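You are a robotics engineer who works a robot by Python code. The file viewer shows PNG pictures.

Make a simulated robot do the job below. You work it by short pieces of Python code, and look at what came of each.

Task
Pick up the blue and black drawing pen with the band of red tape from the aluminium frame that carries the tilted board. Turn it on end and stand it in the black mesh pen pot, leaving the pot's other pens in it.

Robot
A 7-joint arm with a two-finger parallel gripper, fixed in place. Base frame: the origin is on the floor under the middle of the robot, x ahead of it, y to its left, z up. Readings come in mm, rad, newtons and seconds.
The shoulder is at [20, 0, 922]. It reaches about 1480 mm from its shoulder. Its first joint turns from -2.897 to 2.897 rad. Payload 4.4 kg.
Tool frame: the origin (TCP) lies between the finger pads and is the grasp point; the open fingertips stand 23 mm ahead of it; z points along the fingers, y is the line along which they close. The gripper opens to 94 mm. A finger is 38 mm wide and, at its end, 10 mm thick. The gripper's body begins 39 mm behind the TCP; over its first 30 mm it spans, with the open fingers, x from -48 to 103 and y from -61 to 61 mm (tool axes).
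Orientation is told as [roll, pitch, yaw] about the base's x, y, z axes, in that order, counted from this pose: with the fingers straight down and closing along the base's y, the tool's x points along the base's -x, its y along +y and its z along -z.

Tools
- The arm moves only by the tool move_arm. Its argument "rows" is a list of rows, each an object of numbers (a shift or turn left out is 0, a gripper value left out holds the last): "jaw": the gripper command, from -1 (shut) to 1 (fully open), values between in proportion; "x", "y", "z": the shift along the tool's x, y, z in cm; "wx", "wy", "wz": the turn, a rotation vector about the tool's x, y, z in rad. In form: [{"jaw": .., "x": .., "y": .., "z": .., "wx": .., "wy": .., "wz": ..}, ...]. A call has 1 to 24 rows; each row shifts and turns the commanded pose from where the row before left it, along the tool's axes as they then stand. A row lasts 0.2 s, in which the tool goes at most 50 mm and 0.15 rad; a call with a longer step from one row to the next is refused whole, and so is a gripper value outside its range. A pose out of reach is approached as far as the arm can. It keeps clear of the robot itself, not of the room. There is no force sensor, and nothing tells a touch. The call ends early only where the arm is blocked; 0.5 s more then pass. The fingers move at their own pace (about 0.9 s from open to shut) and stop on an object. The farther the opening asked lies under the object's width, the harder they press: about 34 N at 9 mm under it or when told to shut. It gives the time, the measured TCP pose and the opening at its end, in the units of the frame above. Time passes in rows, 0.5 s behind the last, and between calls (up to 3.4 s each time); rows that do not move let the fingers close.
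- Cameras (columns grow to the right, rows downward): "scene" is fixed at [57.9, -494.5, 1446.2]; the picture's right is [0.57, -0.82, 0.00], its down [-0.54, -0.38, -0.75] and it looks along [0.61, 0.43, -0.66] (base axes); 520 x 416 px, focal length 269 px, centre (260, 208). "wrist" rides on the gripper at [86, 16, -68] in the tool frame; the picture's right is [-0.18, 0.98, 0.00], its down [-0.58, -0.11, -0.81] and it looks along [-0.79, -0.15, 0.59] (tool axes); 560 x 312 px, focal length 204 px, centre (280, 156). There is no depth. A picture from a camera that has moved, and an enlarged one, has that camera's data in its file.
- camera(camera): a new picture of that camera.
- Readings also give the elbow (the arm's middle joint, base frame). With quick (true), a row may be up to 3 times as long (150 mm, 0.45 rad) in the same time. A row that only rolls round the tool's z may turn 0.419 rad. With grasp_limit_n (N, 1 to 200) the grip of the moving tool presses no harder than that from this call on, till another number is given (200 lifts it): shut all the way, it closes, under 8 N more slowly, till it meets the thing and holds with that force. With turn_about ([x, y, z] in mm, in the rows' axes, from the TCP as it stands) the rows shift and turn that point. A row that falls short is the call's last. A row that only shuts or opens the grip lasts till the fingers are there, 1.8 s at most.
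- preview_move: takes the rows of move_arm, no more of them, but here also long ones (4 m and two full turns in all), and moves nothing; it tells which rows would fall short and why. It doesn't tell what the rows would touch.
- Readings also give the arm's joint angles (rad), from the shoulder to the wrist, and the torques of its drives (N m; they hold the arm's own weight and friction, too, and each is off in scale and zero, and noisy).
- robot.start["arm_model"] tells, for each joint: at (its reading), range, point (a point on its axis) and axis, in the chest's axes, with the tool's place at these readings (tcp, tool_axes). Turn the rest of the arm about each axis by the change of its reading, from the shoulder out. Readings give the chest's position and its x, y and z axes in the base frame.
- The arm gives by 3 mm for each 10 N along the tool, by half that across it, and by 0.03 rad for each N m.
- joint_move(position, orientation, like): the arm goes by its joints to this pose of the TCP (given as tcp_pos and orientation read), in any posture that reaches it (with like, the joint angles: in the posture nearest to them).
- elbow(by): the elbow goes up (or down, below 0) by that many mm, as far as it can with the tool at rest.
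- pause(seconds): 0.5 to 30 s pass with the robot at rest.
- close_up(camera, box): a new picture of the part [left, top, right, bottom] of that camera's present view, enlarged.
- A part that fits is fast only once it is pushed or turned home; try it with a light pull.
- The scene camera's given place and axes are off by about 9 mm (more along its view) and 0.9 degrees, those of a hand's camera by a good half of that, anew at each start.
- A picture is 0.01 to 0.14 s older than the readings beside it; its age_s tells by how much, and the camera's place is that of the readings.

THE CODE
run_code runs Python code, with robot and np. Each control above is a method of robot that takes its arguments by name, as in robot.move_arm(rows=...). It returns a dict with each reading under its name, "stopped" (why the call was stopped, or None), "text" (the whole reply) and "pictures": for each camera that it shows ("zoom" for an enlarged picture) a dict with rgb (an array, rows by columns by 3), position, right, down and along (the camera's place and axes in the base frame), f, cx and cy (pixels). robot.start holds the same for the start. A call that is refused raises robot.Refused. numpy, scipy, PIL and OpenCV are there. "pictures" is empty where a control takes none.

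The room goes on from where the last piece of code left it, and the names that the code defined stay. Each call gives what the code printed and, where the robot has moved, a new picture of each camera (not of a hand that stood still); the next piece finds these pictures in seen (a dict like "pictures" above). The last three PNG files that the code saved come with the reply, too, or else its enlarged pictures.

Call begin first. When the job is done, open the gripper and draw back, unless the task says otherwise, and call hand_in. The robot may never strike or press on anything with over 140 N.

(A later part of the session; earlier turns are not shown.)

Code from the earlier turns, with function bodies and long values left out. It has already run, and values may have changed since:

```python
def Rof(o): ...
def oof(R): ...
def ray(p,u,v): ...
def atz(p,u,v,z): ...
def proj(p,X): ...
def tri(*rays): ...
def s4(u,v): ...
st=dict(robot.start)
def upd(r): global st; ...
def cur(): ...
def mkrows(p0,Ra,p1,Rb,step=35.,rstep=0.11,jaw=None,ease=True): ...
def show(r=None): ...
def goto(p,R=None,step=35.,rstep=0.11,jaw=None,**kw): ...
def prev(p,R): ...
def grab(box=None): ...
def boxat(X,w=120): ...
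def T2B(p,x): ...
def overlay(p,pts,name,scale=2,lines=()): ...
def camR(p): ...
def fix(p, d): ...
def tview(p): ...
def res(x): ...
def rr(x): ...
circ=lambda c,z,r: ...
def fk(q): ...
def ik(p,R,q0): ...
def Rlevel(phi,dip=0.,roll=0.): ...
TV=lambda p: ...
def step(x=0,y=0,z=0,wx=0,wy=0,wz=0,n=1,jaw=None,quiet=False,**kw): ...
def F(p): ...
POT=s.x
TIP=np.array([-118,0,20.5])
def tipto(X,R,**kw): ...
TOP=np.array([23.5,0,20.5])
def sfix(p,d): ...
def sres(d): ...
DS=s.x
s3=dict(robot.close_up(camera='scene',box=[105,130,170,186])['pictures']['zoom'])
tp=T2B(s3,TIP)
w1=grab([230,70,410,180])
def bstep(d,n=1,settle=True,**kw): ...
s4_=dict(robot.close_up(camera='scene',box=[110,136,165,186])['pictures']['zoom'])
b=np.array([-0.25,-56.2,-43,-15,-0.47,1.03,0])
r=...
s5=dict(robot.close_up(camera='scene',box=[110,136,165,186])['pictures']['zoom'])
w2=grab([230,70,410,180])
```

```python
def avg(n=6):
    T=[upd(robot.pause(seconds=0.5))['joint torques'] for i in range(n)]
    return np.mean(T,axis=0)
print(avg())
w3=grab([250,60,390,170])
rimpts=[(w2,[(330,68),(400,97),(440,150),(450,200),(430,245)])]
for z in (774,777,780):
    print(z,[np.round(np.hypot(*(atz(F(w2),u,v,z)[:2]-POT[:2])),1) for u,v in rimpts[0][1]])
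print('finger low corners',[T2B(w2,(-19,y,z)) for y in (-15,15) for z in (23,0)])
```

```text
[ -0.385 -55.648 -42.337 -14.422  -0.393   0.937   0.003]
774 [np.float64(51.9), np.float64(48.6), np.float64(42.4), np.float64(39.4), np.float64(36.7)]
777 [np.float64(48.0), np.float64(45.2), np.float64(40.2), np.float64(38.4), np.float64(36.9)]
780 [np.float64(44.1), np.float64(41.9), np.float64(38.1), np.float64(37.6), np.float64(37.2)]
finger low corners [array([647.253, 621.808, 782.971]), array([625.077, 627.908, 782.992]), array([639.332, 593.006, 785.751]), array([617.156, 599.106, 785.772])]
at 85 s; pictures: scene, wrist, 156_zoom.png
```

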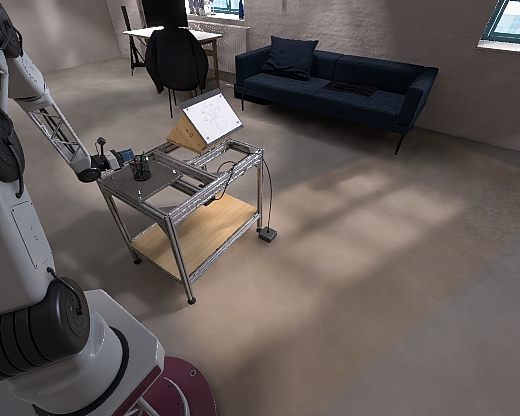

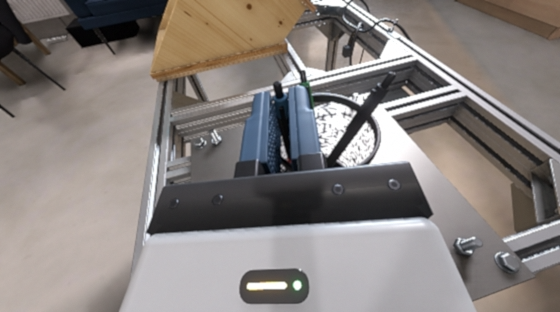

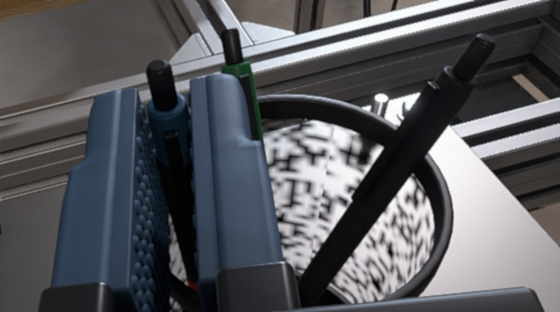

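```python
bstep([0,0,2.5],n=2)
print(avg(3))
r=upd(robot.move_arm(rows=[dict(jaw=-0.70),dict(jaw=-0.62),dict(jaw=-0.54),dict(jaw=-0.45),dict(jaw=-0.35),dict(jaw=-0.25)]))
r=upd(robot.pause(seconds=1.0)); show()
w4=grab([210,55,400,175])
s6=dict(robot.close_up(camera='scene',box=[110,136,165,186])['pictures']['zoom'])
```

```text
tip [639.004 597.785 687.303] w 9.5 [ -0.45 -55.51 -42.85 -14.97  -0.47   1.03   0.  ] None
[ -0.403 -56.387 -42.957 -15.093  -0.52    1.043  -0.017]
tcp [622.  613.8 804.6] ori [ 1.557  1.476 -1.85 ] w 35.6 stopped None
  q [-0.991  0.496  0.548  1.656 -1.854  1.438 -0.517] tau [ -0.13 -56.05 -43.13 -15.    -0.43   1.01   0.07] elbow [282.1, 399.3, 1350.0]
at 90 s; pictures: scene, wrist, 165_zoom.png, 166_zoom.png
```

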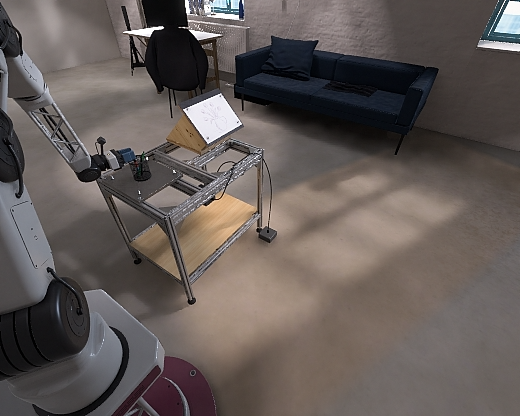

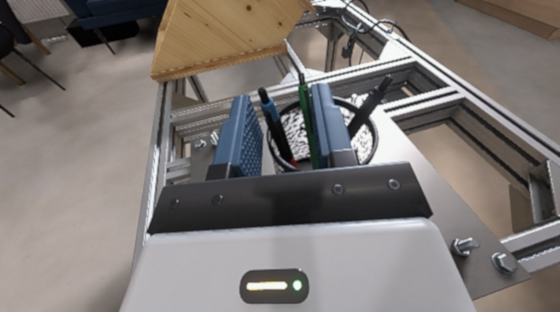

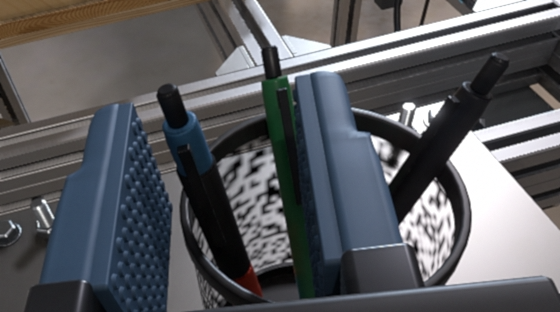

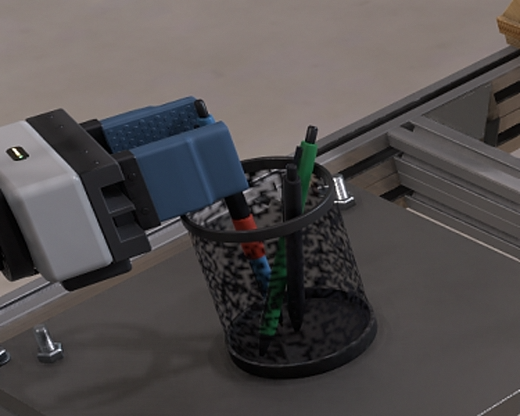

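```python
p0,Ra=cur()
r=goto(p0-25*Ra[:,2]+[0,0,6],Ra,step=5)
r=goto(p0-80*Ra[:,2]+[0,0,40],Ra,step=15)
r=goto(p0-80*Ra[:,2]+[0,0,110],Ra,step=20,jaw=1)
r=goto([580,610,930],Rlevel(np.radians(-15),dip=np.radians(45)),step=20,rstep=0.09)
r=upd(robot.pause(seconds=2))
w5=grab(boxat([641,582,760],190))
s7=dict(robot.close_up(camera='scene',box=[110,136,165,186])['pictures']['zoom'])
```

```text
tcp [597.7 623.5 810.6] ori [ 1.558  1.476 -1.849] w 35.6 stopped None
  q [-1.025  0.482  0.55   1.669 -1.824  1.452 -0.52 ] tau [ -0.35 -54.93 -42.45 -14.54  -0.39   0.95   0.01] elbow [263.6, 403.3, 1353.5]
tcp [544.9 631.7 844.2] ori [ 1.556  1.477 -1.851] w 35.6 stopped None
  q [-1.089  0.422  0.546  1.716 -1.763  1.475 -0.543] tau [ -0.08 -53.18 -42.42 -15.45  -0.7    0.92  -0.04] elbow [221.9, 393.3, 1381.3]
tcp [545.3 635.3 913.7] ori [ 1.552  1.477 -1.854] w 93.7 stopped None
  q [-1.093  0.351  0.51   1.74  -1.752  1.461 -0.627] tau [ -0.6  -51.99 -43.33 -16.73  -0.48   1.05   0.01] elbow [204.9, 356.8, 1424.5]
tcp [578.2 608.8 931.8] ori [-0.003  0.788  2.875] w 93.7 stopped None
  q [-0.972  0.264  0.375  1.78  -1.162  0.817 -1.021] tau [ -0.47 -48.15 -42.34 -20.51  -0.6    0.41   0.09] elbow [205.9, 271.1, 1491.8]
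at 100 s; pictures: scene, wrist, 174_zoom.png, 175_zoom.png
```

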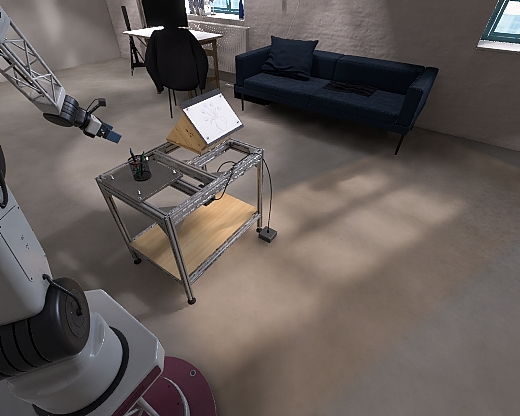

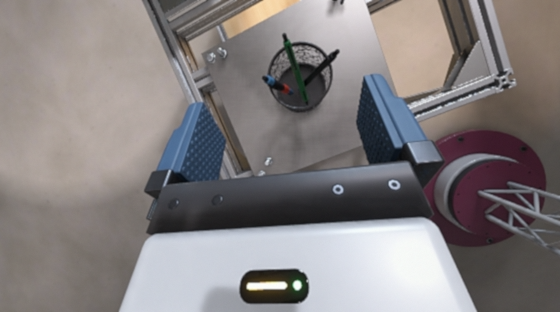

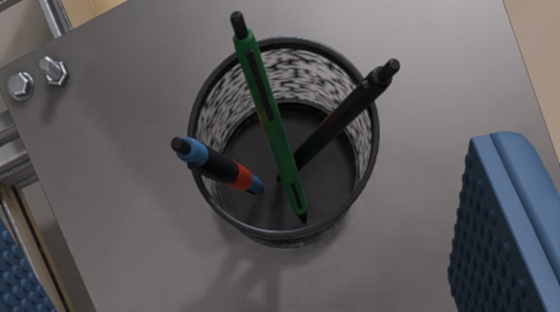

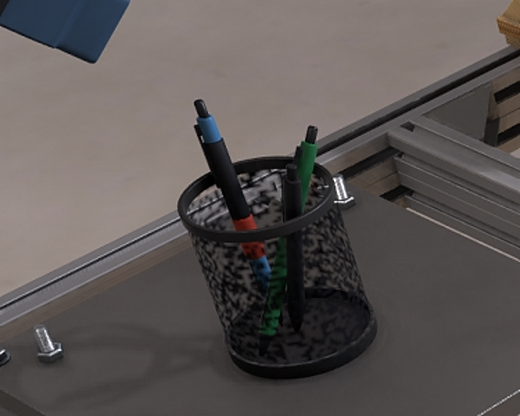

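```python
r=goto([540,600,1000],step=20)
r=upd(robot.pause(seconds=5))
s8=dict(robot.close_up(camera='scene',box=[110,136,165,186])['pictures']['zoom'])
s9=robot.close_up(camera='scene',box=[90,80,290,240])
```

```text
tcp [541.7 601.1 998.5] ori [-0.005  0.788  2.875] w 93.7 stopped None
  q [-1.007  0.178  0.34   1.829 -1.087  0.871 -1.096] tau [ -0.3  -43.02 -40.73 -21.93  -0.59   0.35   0.02] elbow [161.8, 227.7, 1525.4]
at 106 s; pictures: scene, wrist, 179_zoom.png, 180_zoom.png
```

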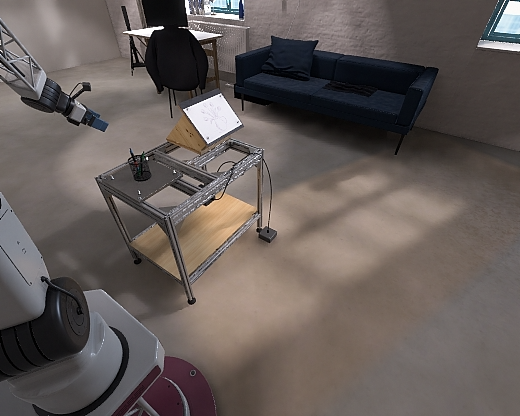

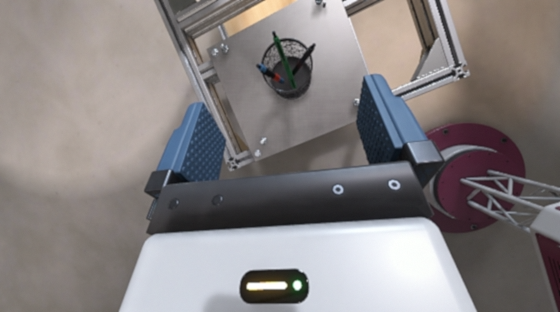

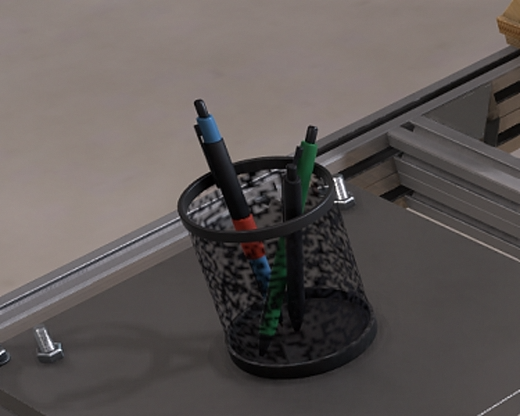

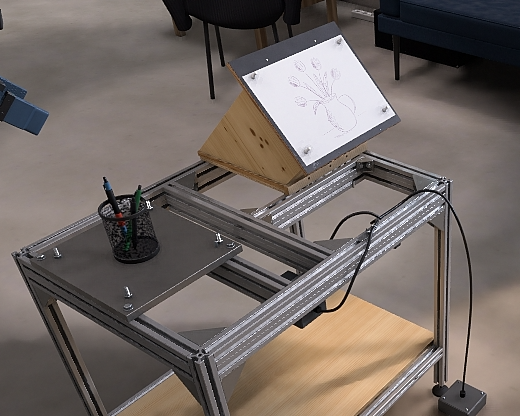

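Request:
hand_in()

```text
Handed in.
```

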